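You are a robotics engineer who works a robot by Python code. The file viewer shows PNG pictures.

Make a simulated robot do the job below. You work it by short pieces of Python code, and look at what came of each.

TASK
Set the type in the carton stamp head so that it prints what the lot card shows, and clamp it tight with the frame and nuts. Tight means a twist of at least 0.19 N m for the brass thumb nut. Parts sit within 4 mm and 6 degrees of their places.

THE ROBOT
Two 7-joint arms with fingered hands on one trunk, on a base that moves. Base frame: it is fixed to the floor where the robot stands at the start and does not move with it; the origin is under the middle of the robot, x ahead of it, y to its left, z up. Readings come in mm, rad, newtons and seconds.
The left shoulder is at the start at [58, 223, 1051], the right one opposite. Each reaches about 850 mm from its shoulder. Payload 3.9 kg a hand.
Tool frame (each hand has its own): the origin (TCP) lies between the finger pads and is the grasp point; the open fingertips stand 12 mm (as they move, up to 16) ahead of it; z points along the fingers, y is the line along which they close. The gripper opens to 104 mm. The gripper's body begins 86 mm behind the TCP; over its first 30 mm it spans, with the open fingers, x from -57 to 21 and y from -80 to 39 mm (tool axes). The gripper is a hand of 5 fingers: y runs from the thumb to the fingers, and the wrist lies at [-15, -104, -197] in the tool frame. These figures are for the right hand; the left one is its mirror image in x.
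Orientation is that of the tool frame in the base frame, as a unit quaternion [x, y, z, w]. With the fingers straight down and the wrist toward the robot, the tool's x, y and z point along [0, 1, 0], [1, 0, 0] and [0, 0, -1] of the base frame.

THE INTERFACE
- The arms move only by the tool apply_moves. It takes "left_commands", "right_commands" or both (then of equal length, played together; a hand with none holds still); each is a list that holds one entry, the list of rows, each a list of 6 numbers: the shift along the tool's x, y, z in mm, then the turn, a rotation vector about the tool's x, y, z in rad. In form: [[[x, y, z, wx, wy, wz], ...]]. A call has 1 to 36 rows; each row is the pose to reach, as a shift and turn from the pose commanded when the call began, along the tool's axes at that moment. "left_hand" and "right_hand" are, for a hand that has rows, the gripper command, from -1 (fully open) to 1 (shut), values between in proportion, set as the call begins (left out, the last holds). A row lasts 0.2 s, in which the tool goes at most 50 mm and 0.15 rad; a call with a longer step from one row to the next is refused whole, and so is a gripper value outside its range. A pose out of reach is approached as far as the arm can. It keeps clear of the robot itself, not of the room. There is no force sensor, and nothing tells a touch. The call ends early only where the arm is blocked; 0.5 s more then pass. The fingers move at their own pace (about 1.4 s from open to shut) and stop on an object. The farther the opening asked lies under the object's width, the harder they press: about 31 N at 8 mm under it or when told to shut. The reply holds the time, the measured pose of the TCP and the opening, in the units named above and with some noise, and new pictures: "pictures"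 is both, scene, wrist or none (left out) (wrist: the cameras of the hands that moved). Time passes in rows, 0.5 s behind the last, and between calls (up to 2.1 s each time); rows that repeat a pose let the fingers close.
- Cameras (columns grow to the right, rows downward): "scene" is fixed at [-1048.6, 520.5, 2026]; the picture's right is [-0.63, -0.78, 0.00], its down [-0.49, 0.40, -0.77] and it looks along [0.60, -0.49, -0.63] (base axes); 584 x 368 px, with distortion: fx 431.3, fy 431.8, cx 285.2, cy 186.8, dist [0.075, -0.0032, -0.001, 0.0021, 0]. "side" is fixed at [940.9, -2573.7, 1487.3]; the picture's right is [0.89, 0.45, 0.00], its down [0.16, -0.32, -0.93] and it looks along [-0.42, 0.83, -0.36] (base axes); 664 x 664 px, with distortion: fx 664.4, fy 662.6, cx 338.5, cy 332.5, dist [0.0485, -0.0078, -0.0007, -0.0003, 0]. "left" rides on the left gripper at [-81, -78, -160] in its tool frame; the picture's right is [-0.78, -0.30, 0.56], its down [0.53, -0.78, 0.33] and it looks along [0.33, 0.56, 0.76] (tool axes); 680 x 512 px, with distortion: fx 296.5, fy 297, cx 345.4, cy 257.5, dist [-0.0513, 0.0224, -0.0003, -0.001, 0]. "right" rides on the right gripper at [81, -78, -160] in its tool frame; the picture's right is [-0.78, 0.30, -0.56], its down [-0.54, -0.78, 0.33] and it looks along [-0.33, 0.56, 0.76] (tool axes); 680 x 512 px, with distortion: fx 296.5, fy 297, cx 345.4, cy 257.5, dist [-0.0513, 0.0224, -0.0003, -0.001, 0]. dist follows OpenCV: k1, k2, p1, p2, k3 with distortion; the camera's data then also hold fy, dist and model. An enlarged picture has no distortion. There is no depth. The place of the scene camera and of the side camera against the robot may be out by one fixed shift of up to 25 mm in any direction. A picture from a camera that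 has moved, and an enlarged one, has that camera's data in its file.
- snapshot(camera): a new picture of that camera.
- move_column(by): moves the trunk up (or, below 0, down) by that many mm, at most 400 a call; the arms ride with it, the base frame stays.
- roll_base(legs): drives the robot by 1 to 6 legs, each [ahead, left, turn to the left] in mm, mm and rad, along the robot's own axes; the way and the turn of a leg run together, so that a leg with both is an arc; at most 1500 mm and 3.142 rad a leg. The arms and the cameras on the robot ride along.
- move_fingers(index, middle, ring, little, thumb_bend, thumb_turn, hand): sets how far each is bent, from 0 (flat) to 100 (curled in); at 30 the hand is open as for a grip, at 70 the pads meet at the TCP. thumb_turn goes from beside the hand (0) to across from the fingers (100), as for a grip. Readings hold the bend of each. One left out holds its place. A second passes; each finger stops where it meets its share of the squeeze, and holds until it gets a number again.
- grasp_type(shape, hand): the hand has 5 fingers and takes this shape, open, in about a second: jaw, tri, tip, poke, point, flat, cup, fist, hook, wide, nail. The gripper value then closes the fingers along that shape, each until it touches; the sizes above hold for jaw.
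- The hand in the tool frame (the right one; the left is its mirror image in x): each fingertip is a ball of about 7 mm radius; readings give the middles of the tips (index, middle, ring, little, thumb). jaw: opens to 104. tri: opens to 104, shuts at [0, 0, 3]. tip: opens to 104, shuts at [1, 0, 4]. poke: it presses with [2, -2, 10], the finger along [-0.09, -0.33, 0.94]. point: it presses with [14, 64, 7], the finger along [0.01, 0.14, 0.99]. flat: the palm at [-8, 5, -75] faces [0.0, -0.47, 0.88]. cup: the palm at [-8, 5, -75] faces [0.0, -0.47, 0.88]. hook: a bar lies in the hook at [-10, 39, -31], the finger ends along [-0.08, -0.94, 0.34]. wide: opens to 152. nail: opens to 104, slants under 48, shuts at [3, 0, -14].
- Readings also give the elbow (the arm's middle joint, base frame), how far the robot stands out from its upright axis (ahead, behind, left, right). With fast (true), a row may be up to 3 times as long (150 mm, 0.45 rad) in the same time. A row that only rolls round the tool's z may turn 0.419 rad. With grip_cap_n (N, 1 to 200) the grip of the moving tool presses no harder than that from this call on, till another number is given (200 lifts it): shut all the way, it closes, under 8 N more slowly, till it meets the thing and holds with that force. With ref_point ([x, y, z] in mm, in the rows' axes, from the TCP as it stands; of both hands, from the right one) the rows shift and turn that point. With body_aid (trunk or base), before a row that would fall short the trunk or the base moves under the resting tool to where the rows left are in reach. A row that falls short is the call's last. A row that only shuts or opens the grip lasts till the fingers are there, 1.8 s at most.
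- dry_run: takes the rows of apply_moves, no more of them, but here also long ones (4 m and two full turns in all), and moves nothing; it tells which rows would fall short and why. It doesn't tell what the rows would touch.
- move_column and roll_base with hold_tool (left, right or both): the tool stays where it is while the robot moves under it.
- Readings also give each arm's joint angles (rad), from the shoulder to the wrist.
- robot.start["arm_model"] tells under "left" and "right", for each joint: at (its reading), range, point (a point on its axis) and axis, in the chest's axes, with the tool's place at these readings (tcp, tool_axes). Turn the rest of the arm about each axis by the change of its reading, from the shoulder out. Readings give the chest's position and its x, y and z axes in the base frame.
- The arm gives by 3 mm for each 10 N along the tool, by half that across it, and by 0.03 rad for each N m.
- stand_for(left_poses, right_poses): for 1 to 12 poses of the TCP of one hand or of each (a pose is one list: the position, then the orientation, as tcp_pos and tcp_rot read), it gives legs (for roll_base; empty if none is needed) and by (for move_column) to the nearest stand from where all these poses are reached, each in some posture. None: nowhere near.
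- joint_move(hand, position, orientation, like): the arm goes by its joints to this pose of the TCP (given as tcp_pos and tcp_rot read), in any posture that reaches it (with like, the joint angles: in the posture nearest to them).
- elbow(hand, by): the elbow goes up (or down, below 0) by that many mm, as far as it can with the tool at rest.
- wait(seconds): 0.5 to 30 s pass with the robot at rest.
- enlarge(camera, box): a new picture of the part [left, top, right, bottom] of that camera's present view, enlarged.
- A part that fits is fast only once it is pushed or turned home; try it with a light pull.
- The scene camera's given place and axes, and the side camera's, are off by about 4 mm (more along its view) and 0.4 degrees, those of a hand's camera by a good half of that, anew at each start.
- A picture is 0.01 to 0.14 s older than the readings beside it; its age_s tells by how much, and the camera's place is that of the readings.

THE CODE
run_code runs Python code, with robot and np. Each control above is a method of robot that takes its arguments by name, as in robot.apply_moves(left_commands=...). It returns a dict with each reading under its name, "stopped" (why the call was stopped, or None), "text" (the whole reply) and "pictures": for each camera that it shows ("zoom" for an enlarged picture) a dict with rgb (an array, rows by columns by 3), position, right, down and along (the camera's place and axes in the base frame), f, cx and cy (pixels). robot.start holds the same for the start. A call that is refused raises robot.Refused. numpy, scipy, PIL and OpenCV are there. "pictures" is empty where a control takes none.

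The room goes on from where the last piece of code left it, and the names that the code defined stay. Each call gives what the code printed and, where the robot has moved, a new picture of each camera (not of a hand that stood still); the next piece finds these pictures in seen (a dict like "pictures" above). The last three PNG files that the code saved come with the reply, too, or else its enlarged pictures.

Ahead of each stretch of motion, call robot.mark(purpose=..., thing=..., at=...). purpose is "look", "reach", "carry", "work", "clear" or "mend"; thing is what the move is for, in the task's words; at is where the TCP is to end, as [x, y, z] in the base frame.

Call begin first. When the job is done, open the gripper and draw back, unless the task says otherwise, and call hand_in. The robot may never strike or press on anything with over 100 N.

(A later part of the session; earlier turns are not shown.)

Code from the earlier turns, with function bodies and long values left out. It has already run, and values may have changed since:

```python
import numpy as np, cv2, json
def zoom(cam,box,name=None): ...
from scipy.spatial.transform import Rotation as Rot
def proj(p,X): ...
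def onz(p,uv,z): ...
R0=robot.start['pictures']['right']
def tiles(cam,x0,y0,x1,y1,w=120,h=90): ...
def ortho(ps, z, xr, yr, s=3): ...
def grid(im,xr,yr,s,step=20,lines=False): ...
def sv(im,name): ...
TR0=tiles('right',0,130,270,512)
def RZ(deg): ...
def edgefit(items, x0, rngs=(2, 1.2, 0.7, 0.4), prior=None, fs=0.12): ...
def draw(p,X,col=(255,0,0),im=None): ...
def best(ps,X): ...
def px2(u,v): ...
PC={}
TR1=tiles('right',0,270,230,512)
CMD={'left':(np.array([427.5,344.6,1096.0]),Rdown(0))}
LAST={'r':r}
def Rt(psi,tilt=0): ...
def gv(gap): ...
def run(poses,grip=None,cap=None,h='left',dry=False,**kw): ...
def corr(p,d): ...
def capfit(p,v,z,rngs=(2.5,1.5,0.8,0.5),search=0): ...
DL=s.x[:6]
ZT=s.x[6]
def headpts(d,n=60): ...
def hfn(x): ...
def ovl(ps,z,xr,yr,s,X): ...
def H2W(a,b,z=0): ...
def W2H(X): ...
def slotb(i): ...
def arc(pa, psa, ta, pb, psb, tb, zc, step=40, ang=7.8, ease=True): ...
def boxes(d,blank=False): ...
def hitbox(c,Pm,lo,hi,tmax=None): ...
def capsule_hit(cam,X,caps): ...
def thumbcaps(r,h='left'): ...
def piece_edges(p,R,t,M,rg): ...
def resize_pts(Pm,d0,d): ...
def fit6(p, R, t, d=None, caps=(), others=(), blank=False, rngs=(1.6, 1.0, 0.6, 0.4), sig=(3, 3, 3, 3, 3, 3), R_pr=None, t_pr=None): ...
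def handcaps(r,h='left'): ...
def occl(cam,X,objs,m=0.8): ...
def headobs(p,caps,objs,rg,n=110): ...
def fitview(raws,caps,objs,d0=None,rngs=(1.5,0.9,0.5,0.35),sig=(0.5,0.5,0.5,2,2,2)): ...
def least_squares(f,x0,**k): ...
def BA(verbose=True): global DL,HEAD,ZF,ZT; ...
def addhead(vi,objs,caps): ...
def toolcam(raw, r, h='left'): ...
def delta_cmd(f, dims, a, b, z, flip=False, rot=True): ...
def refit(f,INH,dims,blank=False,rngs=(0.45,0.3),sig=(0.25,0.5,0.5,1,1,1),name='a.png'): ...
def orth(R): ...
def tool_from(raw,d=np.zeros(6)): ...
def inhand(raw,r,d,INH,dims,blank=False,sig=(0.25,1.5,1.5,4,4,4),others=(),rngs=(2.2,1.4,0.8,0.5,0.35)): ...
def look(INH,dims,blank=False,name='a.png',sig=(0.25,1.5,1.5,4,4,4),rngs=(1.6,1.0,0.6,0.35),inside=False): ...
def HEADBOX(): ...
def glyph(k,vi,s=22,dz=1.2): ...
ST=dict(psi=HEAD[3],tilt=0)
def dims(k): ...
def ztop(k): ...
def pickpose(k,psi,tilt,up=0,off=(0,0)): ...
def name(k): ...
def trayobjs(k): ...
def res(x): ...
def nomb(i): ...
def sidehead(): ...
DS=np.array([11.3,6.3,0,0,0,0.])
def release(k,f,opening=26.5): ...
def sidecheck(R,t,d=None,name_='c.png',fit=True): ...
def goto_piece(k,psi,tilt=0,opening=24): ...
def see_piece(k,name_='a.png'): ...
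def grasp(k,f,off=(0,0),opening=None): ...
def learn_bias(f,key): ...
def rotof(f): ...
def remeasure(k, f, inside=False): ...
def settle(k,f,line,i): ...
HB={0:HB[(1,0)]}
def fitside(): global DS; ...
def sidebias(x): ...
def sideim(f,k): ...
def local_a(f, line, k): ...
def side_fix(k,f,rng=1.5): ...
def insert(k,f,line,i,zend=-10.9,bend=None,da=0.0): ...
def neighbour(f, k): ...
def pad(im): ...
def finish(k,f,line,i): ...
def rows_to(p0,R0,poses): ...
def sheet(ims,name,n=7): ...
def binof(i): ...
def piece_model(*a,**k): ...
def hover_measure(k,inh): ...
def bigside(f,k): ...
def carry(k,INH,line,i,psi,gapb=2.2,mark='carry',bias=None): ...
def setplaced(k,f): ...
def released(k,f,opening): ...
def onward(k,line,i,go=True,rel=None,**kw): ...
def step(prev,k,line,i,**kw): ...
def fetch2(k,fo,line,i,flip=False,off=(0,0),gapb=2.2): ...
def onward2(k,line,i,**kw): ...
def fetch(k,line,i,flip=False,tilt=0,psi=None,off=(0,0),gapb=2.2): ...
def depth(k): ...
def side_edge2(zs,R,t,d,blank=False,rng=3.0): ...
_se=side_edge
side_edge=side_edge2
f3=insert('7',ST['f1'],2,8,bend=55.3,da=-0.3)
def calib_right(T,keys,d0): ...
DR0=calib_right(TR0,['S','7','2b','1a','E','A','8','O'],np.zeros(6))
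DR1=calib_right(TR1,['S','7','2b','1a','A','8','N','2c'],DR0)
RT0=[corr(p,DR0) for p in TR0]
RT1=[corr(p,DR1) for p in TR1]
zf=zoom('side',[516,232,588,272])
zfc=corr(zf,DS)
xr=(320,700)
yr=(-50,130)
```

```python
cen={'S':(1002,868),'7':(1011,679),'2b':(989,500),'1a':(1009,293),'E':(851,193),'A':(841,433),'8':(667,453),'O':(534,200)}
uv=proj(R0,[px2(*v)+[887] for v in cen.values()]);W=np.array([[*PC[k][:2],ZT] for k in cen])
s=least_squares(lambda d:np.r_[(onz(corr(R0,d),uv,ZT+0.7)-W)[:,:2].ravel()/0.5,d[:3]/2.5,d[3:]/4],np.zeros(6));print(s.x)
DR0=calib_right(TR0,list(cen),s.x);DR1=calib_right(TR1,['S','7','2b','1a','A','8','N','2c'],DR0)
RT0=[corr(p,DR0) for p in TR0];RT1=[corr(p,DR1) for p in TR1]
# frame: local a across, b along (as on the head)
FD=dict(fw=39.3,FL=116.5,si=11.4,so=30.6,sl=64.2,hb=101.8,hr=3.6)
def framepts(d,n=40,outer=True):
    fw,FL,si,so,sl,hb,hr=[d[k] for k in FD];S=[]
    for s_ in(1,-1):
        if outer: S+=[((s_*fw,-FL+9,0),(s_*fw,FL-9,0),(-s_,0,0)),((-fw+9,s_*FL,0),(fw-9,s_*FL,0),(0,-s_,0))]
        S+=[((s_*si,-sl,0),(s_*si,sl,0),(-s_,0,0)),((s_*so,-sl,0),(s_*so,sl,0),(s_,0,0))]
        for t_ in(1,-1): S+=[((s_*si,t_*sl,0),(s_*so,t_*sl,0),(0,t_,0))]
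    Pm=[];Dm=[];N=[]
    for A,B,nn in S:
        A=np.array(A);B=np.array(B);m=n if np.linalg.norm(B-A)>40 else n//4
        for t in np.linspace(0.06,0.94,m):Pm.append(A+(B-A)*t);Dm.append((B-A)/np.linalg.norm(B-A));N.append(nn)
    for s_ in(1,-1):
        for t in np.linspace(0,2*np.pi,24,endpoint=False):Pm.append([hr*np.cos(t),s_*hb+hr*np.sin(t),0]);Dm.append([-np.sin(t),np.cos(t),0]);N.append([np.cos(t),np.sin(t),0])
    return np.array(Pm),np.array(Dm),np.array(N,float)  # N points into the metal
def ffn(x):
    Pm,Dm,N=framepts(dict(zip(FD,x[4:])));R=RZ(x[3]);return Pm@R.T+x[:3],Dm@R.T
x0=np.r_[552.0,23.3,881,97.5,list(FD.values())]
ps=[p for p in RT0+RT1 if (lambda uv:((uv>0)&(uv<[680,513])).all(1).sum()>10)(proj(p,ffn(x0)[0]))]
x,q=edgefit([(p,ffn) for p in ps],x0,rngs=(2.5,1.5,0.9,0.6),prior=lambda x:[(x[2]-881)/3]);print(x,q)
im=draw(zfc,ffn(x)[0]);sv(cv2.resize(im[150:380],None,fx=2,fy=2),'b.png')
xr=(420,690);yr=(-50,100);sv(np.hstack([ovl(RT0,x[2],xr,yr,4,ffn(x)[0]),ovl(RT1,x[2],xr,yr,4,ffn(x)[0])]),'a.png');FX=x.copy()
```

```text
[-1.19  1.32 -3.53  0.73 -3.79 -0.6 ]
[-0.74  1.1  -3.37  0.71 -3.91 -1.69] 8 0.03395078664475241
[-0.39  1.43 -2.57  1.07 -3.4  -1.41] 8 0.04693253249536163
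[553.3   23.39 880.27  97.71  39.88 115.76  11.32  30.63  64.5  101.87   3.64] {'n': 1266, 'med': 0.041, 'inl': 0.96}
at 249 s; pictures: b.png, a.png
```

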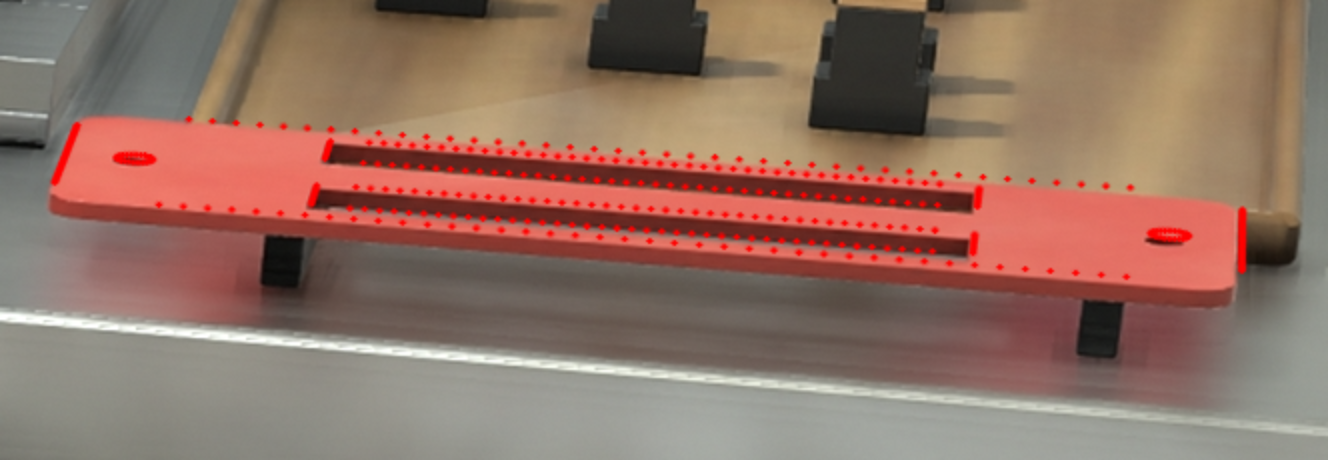

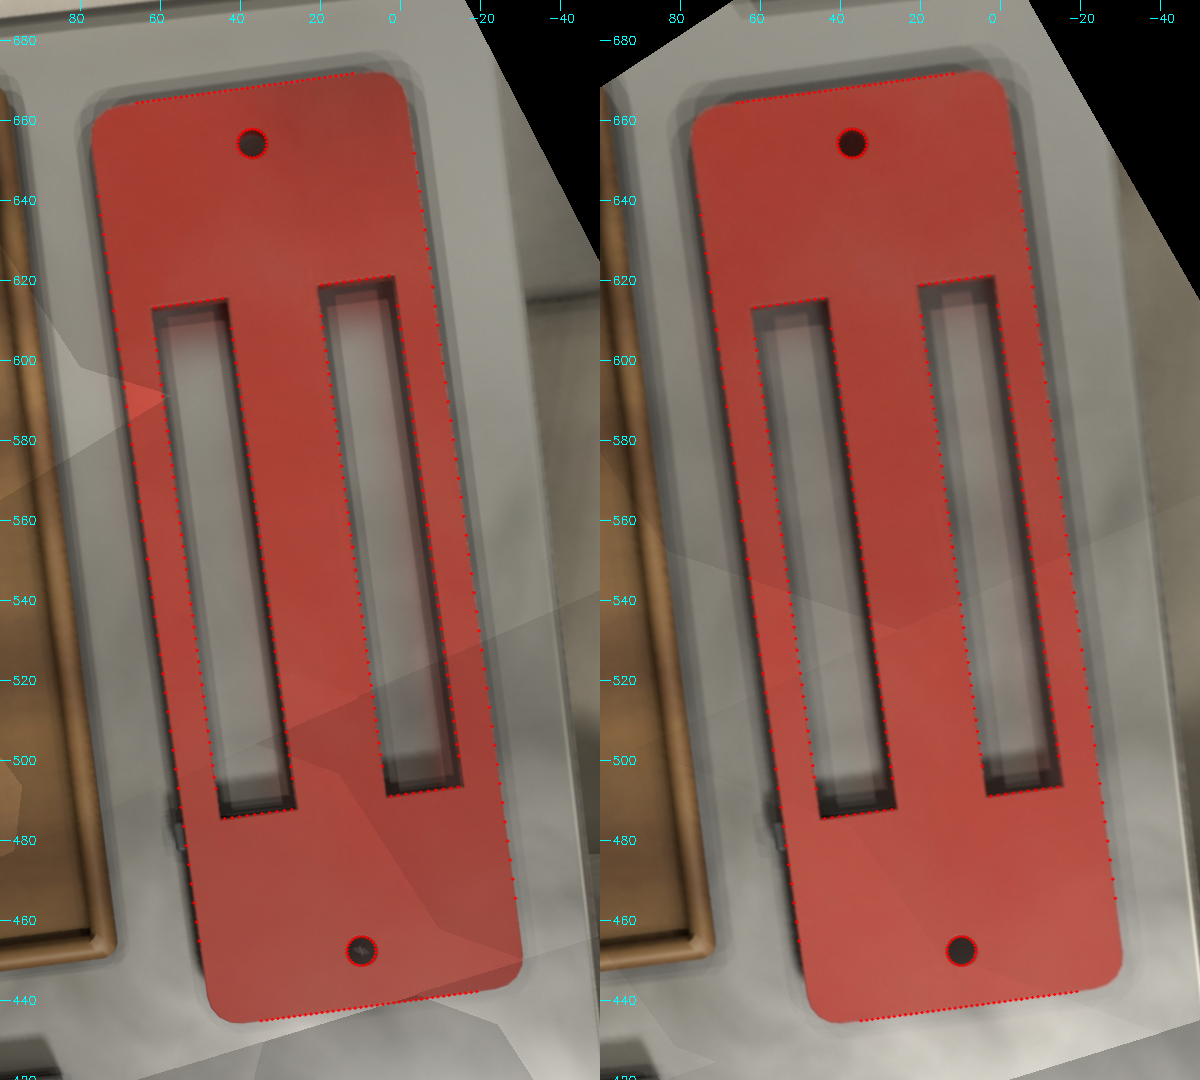

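```python
FD.update(dict(zip(FD,FX[4:])));FD.update(fw=39.9,FL=115.8)
w=released('7',ST['f3'],23.8);assert w>22
c,Rc=CMD['left'];psiF=FX[3]-180;RF=Rt(psiF);pF=np.r_[FX[:2],882.0]-RF@[0.8,-1,0];bias=np.array([-0.8,-1.2,2.4]);p=pF+[0,0,26]-bias
robot.mark(purpose='reach',thing='red frame',at=[float(v) for v in pF])
poses=[(c+[0,0,8],Rc),(np.r_[c[:2],922],Rc)]+arc(c,ST['psi'],0,p,psiF,0,928)+[(p+[0,0,8],RF),(p+[0,0,1],RF),(p,RF)]
t=run(poses+[(p-[0,0,28],RF)],dry=True);print(t);assert 'short' not in t
run(poses);ST.update(psi=psiF,tilt=0)
r=robot.grasp_type(shape='tri',hand='left');LAST['r']=r;print(r['left_fingertips'],r['left_finger_gap'],r['left_bend'])
zoom('side',[516,205,588,262],'b.png')
xr=(290,440);yr=(70,340);zz=tiles('right',0,380,140,512);sv(robot.snapshot(camera='left')['pictures']['left']['rgb'],'a.png')
```

```text
t 250.4 tcp [334.5 254.9 894. ] err [-2.09 -0.64  2.43] deg [0.03 0.16 0.05] gap 24.5 elb [127.8, 522.3, 1211.1]  
free width 24.4
every row is in reach
t 254.5 tcp [553.2  21.8 908.7] err [-0.24 -1.69  3.1 ] deg [0.   0.   0.08] gap 26.1 elb [315.6, 301.5, 1190.8]  
[[-8.1, 55.0, 3.8], [9.5, 53.9, 4.0], [25.4, -6.7, -55.5], [35.3, -8.8, -61.3], [-0.3, -59.1, 2.5]] 94.6 [32.0, 34.0, 95.0, 96.0, 34.0, 98.0]
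at 256 s; pictures: scene, left, side, b.png, a.png
```

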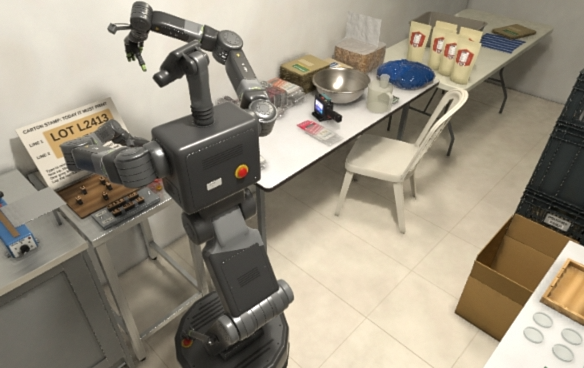

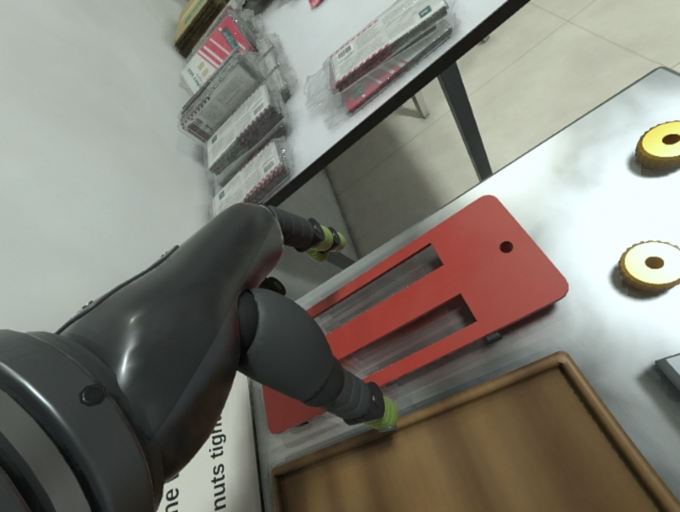

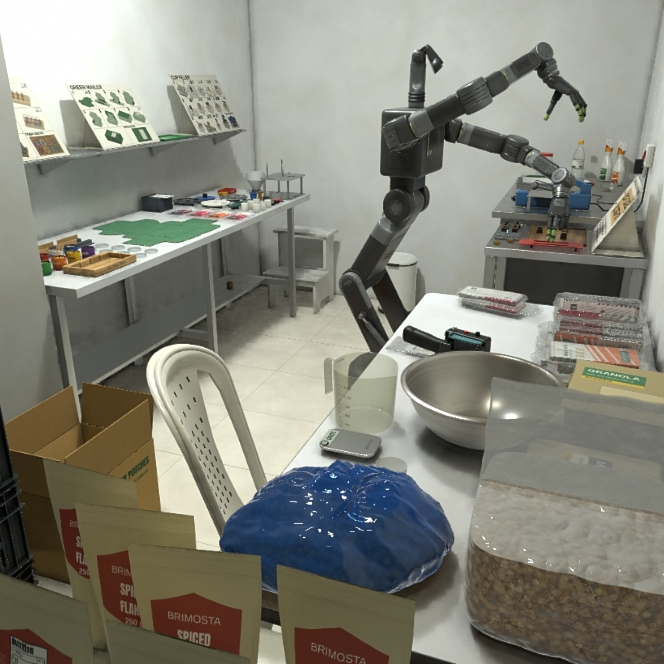

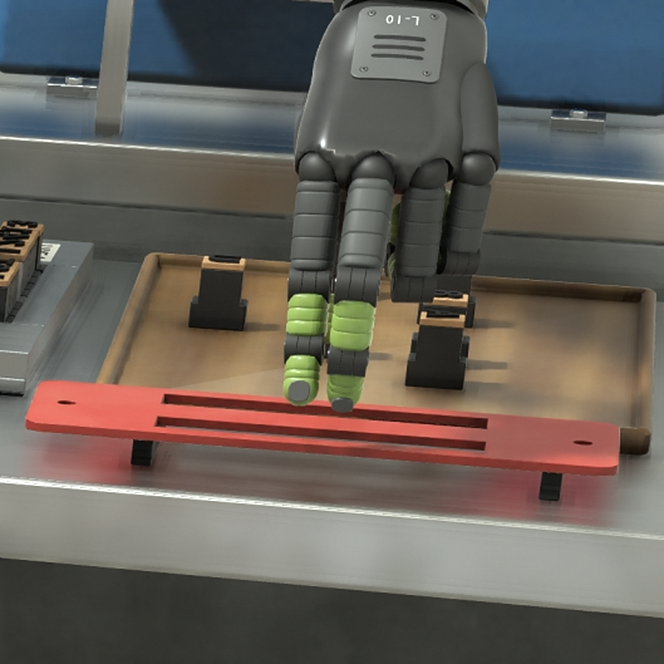

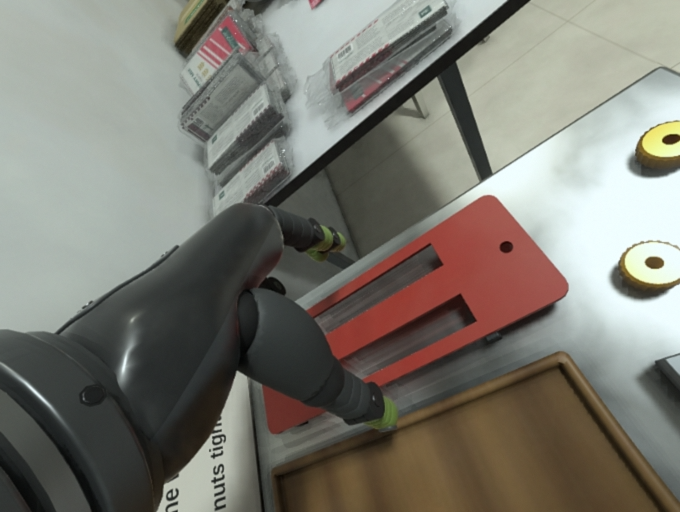

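```python
import inspect
s=robot.snapshot(camera='left')['pictures']['left']
sv(s['rgb'],'a.png')
```

```text
at 258 s; pictures: a.png
```

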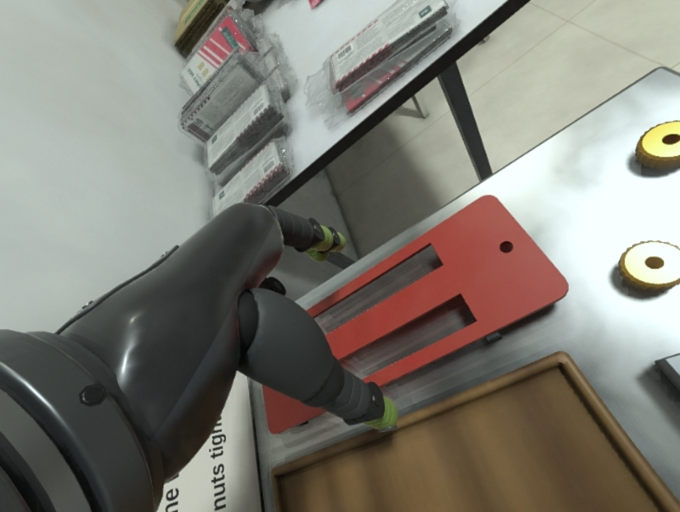

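```python
zs=[zoom('left',b) for b in ([400,180,590,340],[290,230,480,390],[250,330,440,460])]
cs=[corr(z,DL) for z in zs]
def f4(x): return ffn(np.r_[x,FX[4:]])
x,q=edgefit([(c,f4) for c in cs],FX[:4],rngs=(3,2,1.2,0.7,0.4),prior=lambda x:[(x[2]-FX[2])*3])
print(x,q,FX[:4])
sheet([cv2.resize(draw(c,f4(x)[0]),(680,560)) for c in cs],'a.png',n=2)
print(tool_from(zs[0]))
print(LAST['r']['left_fingertips'])
```

```text
[552.77  24.29 879.76  97.66] {'n': 380, 'med': 0.074, 'inl': 0.71} [553.3   23.39 880.27  97.71]
(array([551.38,  22.04, 907.57]), array([[ 0.99,  0.13, -0.  ],
       [ 0.13, -0.99, -0.  ],
       [-0.  ,  0.  , -1.  ]]))
[[-8.1, 55.0, 3.8], [9.5, 53.9, 4.0], [25.4, -6.7, -55.5], [35.3, -8.8, -61.3], [-0.3, -59.1, 2.5]]
at 260 s; pictures: a.png
```

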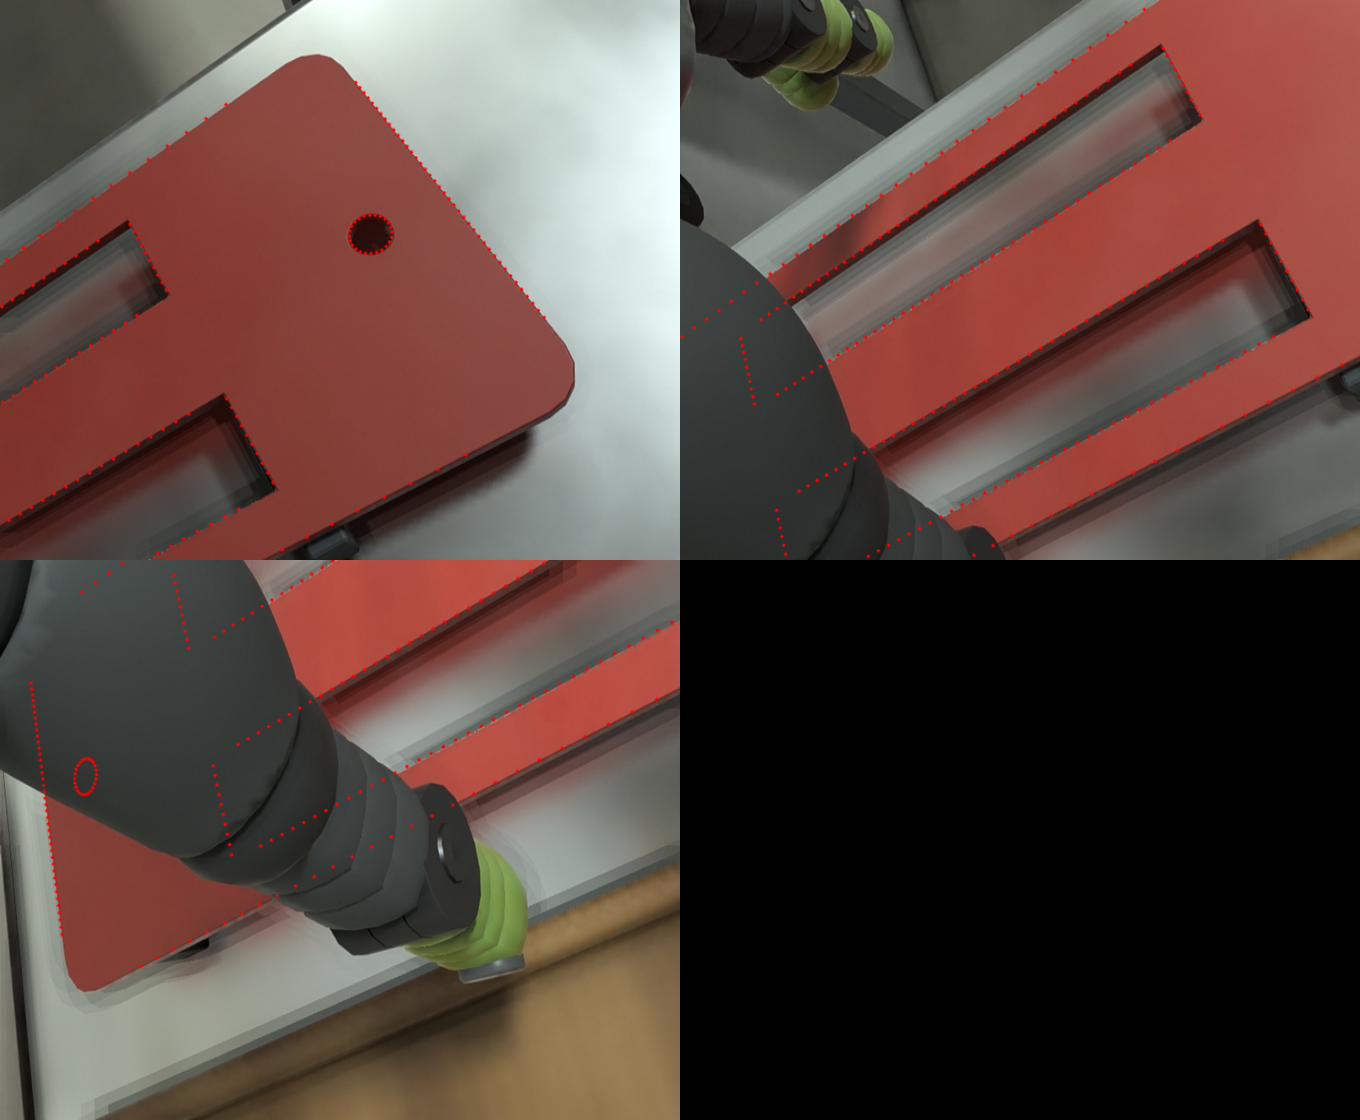

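```python
FX2=x.copy()
p0,R0=CMD['left']
pg=p0+[1.5,0.2,-26.0]
robot.mark(purpose='reach',thing='red frame',at=[552.9,22.2,881.6])
r=run([(p0+[1,0.1,-10],R0),(p0+[1.5,0.2,-20],R0),(pg,R0)],grip=gv(89))
print(r['left_fingertips'])
zs=[zoom('left',b) for b in ([400,130,640,340],[290,200,480,390],[300,330,460,460])]
cs=[corr(z,DL) for z in zs]
x,q=edgefit([(c,f4) for c in cs],FX2,rngs=(3,2,1.2,0.7,0.4))
print(x,q);pt,Rt_=tool_from(zs[0]);print(pt)
tips=np.array(r['left_fingertips'])[[0,1,4]]@Rt_.T+pt
print((tips-x[:3])@RZ(x[3]))
zsd=zoom('side',[530,215,575,255])
sheet([cv2.resize(draw(c,f4(x)[0]),(680,560)) for c in cs]+[cv2.resize(zsd['rgb'],(680,560))],'a.png',n=2)
```

```text
t 262.4 tcp [556.5  22.2 882.6] err [ 1.56 -1.49  3.  ] deg [ 0.01 -0.11  0.08] gap 89.8 elb [318.0, 291.8, 1179.7]  
[[-8.7, 48.4, 5.8], [8.7, 46.6, 4.4], [25.1, -7.4, -57.3], [35.6, -7.5, -64.0], [0.4, -44.7, 5.8]]
[553.12  23.01 879.44  97.9 ] {'n': 332, 'med': 0.103, 'inl': 0.75}
[552.5   23.11 881.56]
[[-48.19   9.39  -3.67]
 [-46.43  -8.01  -2.26]
 [ 44.89   0.1   -3.69]]
at 262 s; pictures: scene, left, side, a.png
```

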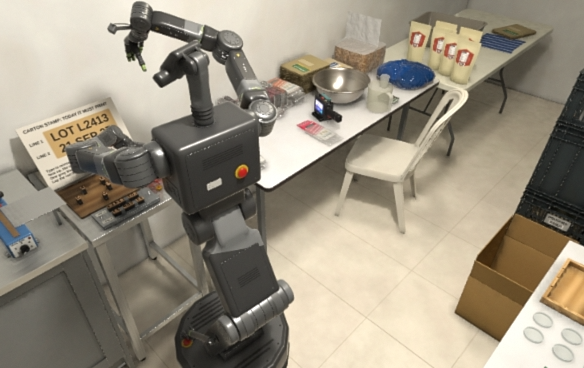

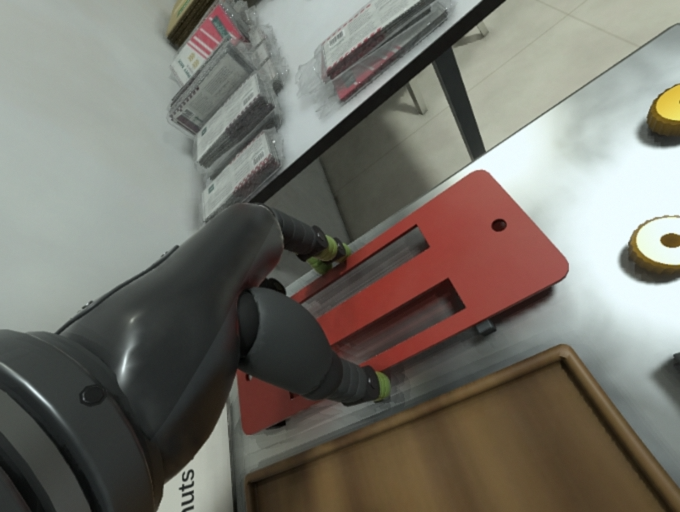

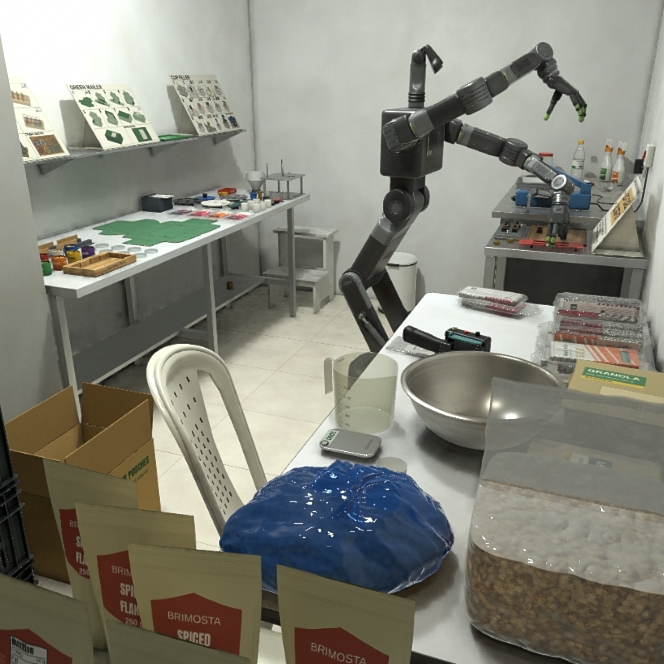

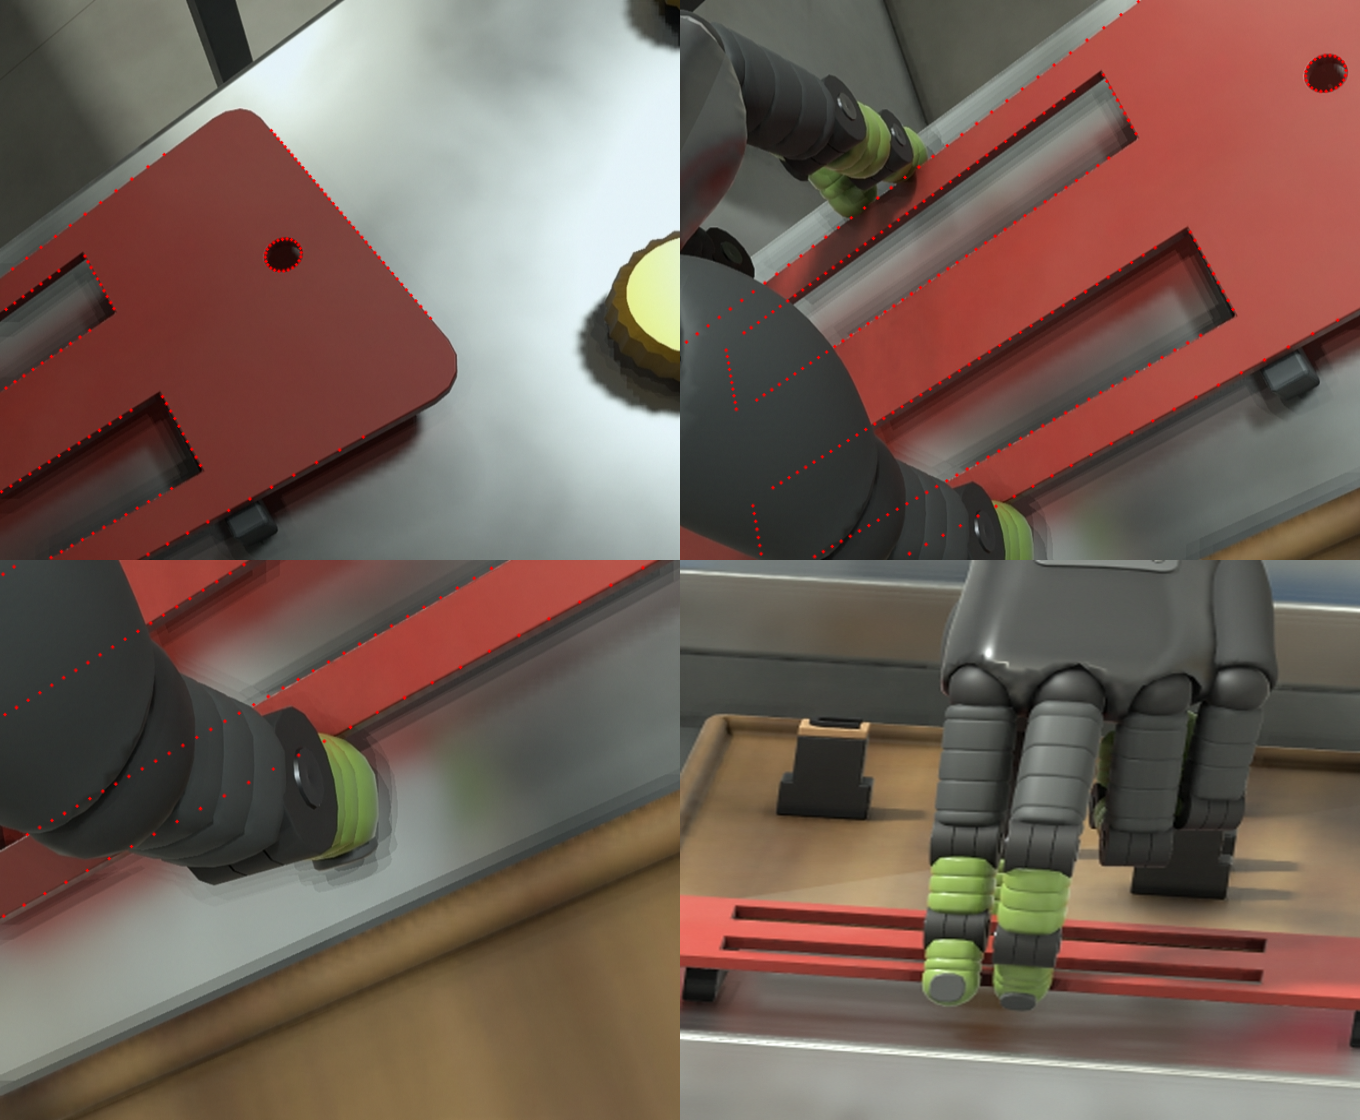

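```python
z1=zoom('left',[300,220,370,290]);z2=zoom('left',[350,350,420,420]);z3=zoom('side',[544,234,560,250])
z4=zoom('right',[200,150,480,400])
print(robot.snapshot(camera='left').keys())
print(r['text'][:1500])
sheet([cv2.resize(z['rgb'],(600,600)) for z in (z1,z2,z3,z4)],'a.png',n=2)
```

```text
dict_keys(['stopped', 'text', 'taken', 'pictures'])
time_s: 262.4
left_tcp_pos: [556.5, 22.2, 882.6]
left_tcp_rot: [0.998, 0.068, 0.001, 0.0]
left_finger_gap: 89.8
left_shape: tri
left_bend: [36.0, 39.0, 97.0, 98.0, 36.0, 99.0]
left_fingertips: [[-8.7, 48.4, 5.8], [8.7, 46.6, 4.4], [25.1, -7.4, -57.3], [35.6, -7.5, -64.0], [0.4, -44.7, 5.8]]
left_joint angles: [1.269, 0.267, -1.672, 0.904, 2.037, -0.841, -1.073]
left_elbow: [318.0, 291.8, 1179.7]
right_tcp_pos: [553.4, -41.5, 1335.5]
right_tcp_rot: [0.706, 0.708, 0.0, -0.001]
right_finger_gap: 103.7
right_shape: jaw
right_bend: [30.0, 30.0, 30.0, 30.0, 30.0, 97.0]
right_fingertips: [[6.1, 58.5, 3.5], [-10.7, 59.1, 4.1], [-27.8, 58.1, -0.1], [-42.8, 57.5, -18.7], [0.2, -58.6, 2.3]]
right_joint angles: [1.998, 0.276, -1.393, 1.26, -1.806, 1.613, -2.18]
right_elbow: [299.0, -293.9, 1413.5]
left joints allow a turn about the tool's z of: [0.349, -0.349]
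trunk travel left (down, up): [-390.0, 2.0]
robot x, y, heading: [2.9, 3.2, -0.0]
stands out: [630.0, 300.0, 361.0, 366.0]
chest position: [-26.4, -0.0, 1276.1]
chest axes: [[1.0, 0.0, -0.0027], [0.0, 1.0, -0.0001], [0.0027, 0.0001, 1.0]]
at 262 s; pictures: a.png
```

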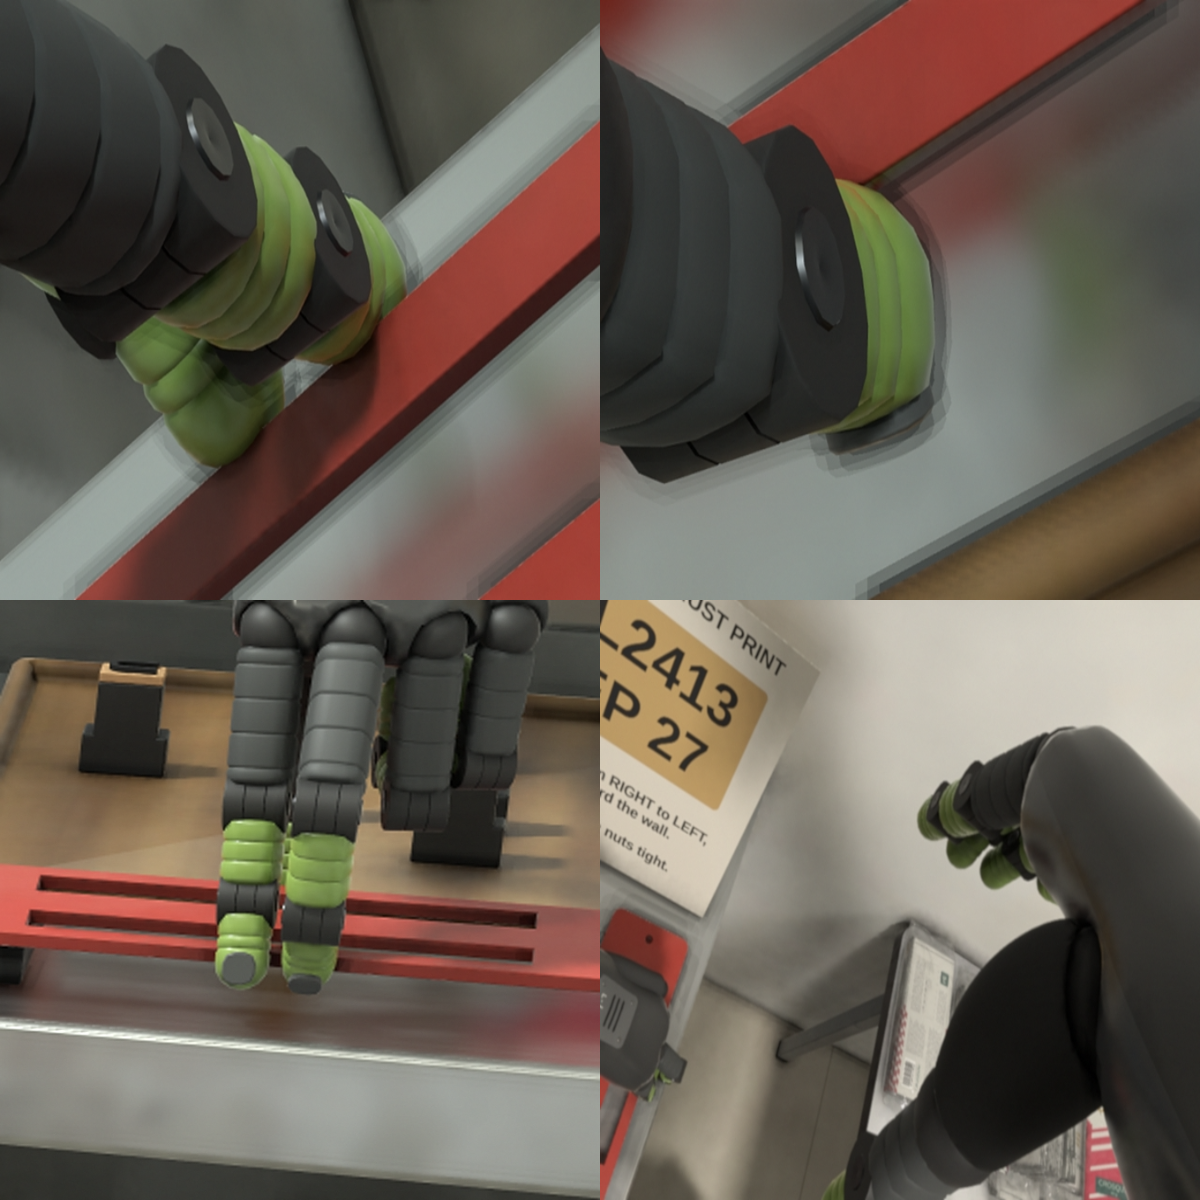

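```python
p0,R0=CMD['left']
r=run([(p0,R0)],grip=1,cap=20)
print(r['left_fingertips'],r['left_bend'])
robot.mark(purpose='carry',thing='red frame',at=[359.6,201.2,915])
r=run([(p0+[0,0,4],R0),(p0+[0,0,12],R0),(p0+[0,0,24],R0)])
print(r['left_fingertips'],r['left_bend'])
zs=[zoom('left',b) for b in ([400,130,640,340],[290,200,480,390],[230,330,420,460])]
cs=[corr(z,DL) for z in zs]
pt,Rt_=tool_from(zs[0]);print(pt)
def fr6(x):
    Pm,Dm,N=framepts(FD);R=Rot.from_rotvec(np.radians([x[4],x[5],0])).as_matrix()@RZ(x[3]);return Pm@R.T+x[:3],Dm@R.T
x6,q=edgefit([(c,fr6) for c in cs],np.r_[pt+[0.6,0,-2.1],97.9,0,0],rngs=(5,3,2,1.2,0.7,0.4))
print(x6,q)
zsd=zoom('side',[516,205,588,262])
sheet([cv2.resize(draw(c,fr6(x6)[0]),(680,560)) for c in cs]+[cv2.resize(zsd['rgb'],(680,560))],'a.png',n=2)
```

```text
t 263.4 tcp [556.6  21.9 883. ] err [ 1.66 -1.79  3.4 ] deg [0.   0.   0.08] gap 86.8 elb [318.0, 291.8, 1179.7]  
[[-8.5, 45.7, 6.3], [8.3, 45.0, 4.1], [24.6, -7.7, -61.5], [36.4, -7.0, -68.3], [-0.1, -45.7, 3.3]] [37.0, 41.0, 100.0, 100.0, 37.0, 99.0]
t 264.5 tcp [553.8  23.4 906.5] err [-1.14 -0.29  2.9 ] deg [ 0.01 -0.11  0.08] gap 42.2 elb [317.2, 299.2, 1193.3]  
[[-8.4, 44.8, 5.5], [7.7, 22.4, 3.1], [24.9, -7.0, -57.2], [35.8, -7.8, -62.6], [-1.1, -16.4, 2.2]] [40.0, 58.0, 96.0, 97.0, 62.0, 100.0]
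[551.37  23.65 905.76]
[550.17  19.42 902.7   96.43   0.93  -0.07] {'n': 196, 'med': 0.068, 'inl': 0.7}
at 266 s; pictures: scene, left, side, a.png
```

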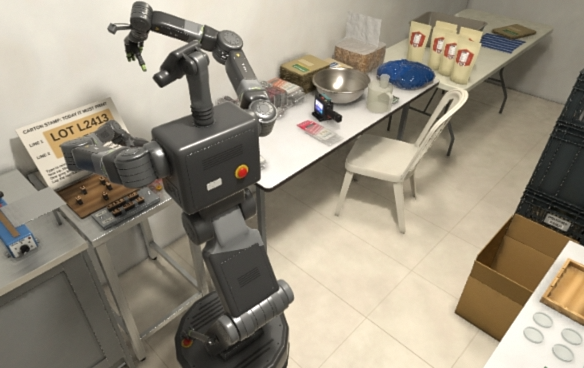

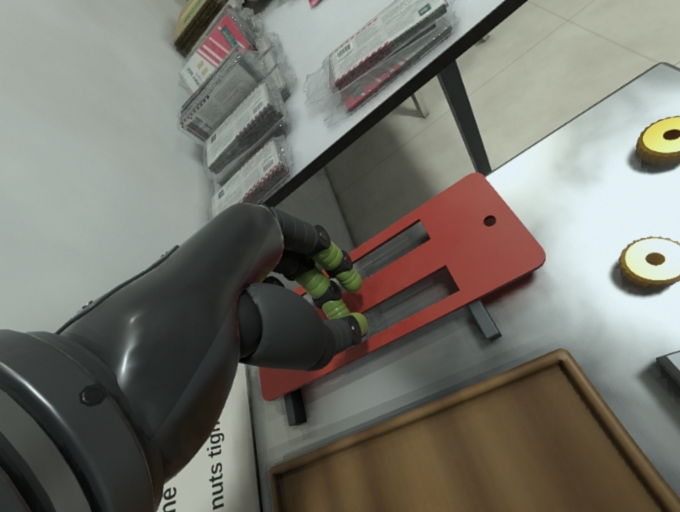

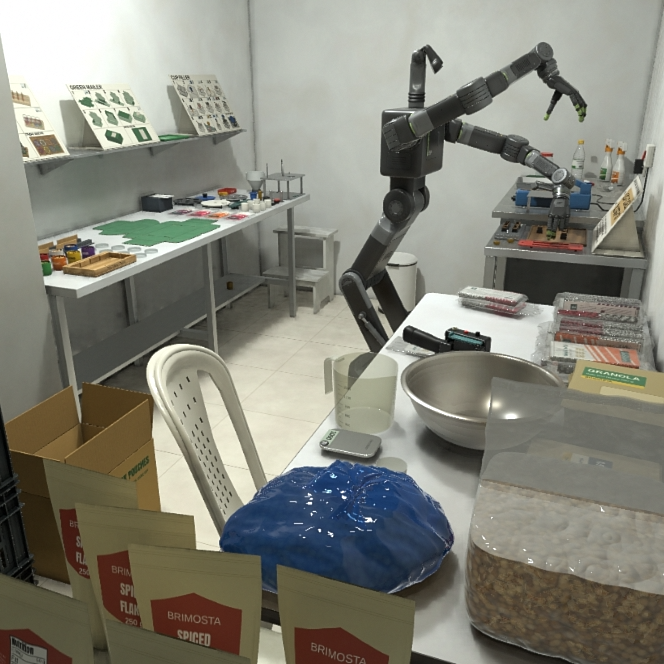

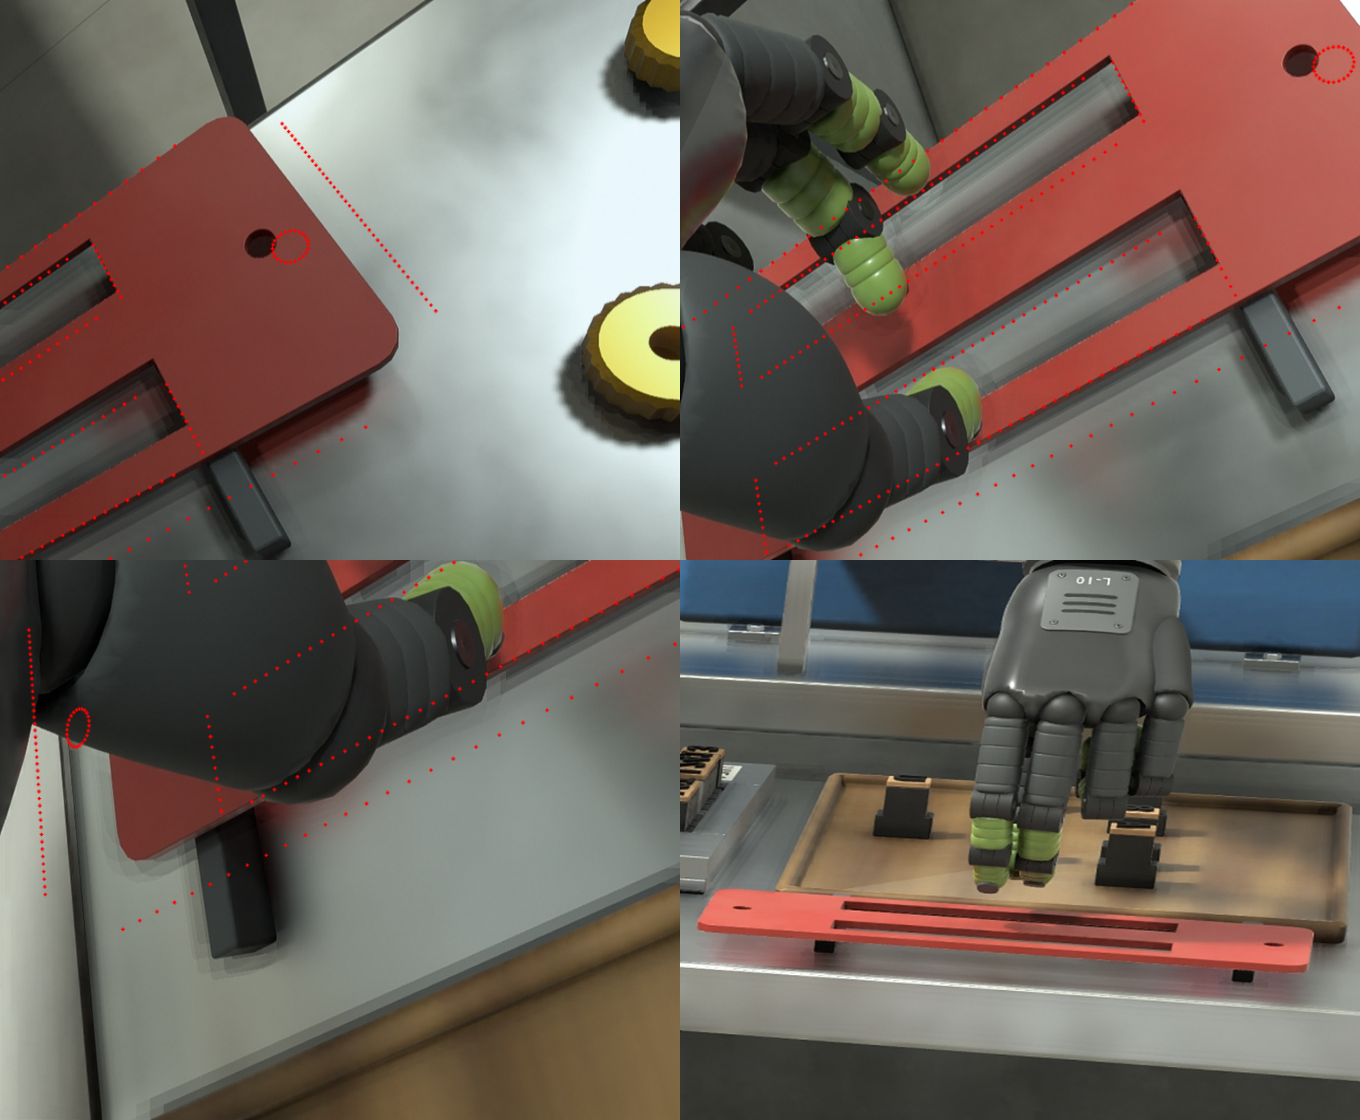

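```python
zs=[zoom('left',b) for b in ([390,150,570,310],[300,200,480,360],[240,320,400,440])]
cs=[corr(z,DL) for z in zs]
pt,Rt_=tool_from(zs[0]);print(pt)
# start from the hole
h=onz(corr(seen['left'],DL),np.array([[489.5,221.0]]),879.7) if False else None
c0=cs[0]
im=c0['rgb'];print(im.shape)
best=None
for dy in (-16,-20,-24,-28):
  for yaw in (95,97,99):
    x,q=edgefit([(c,f4) for c in cs],np.r_[FX2[:3]+[2,dy,0],yaw],rngs=(4,3,2,1.2,0.7,0.4),prior=lambda x:[(x[2]-879.7)*3])
    sc=q['n']*q['inl']
    if best is None or sc>best[0]: best=(sc,x,q)
print(best);FX3=best[1]
zsd=zoom('side',[516,205,588,262])
sheet([cv2.resize(draw(c,f4(FX3)[0]),(680,560)) for c in cs]+[cv2.resize(zsd['rgb'],(680,560))],'a.png',n=2)
xr=(400,720);yr=(-80,110)
sv(ovl(cs+[corr(seen['left'],DL)],864,xr,yr,3,[]),'b.png')
```

```text
[551.33  23.51 905.76]
(513, 680, 3)
(303.78, array([554.13,   3.66, 879.97,  96.33]), {'n': 366, 'med': 0.077, 'inl': 0.83})
at 266 s; pictures: a.png, b.png
```

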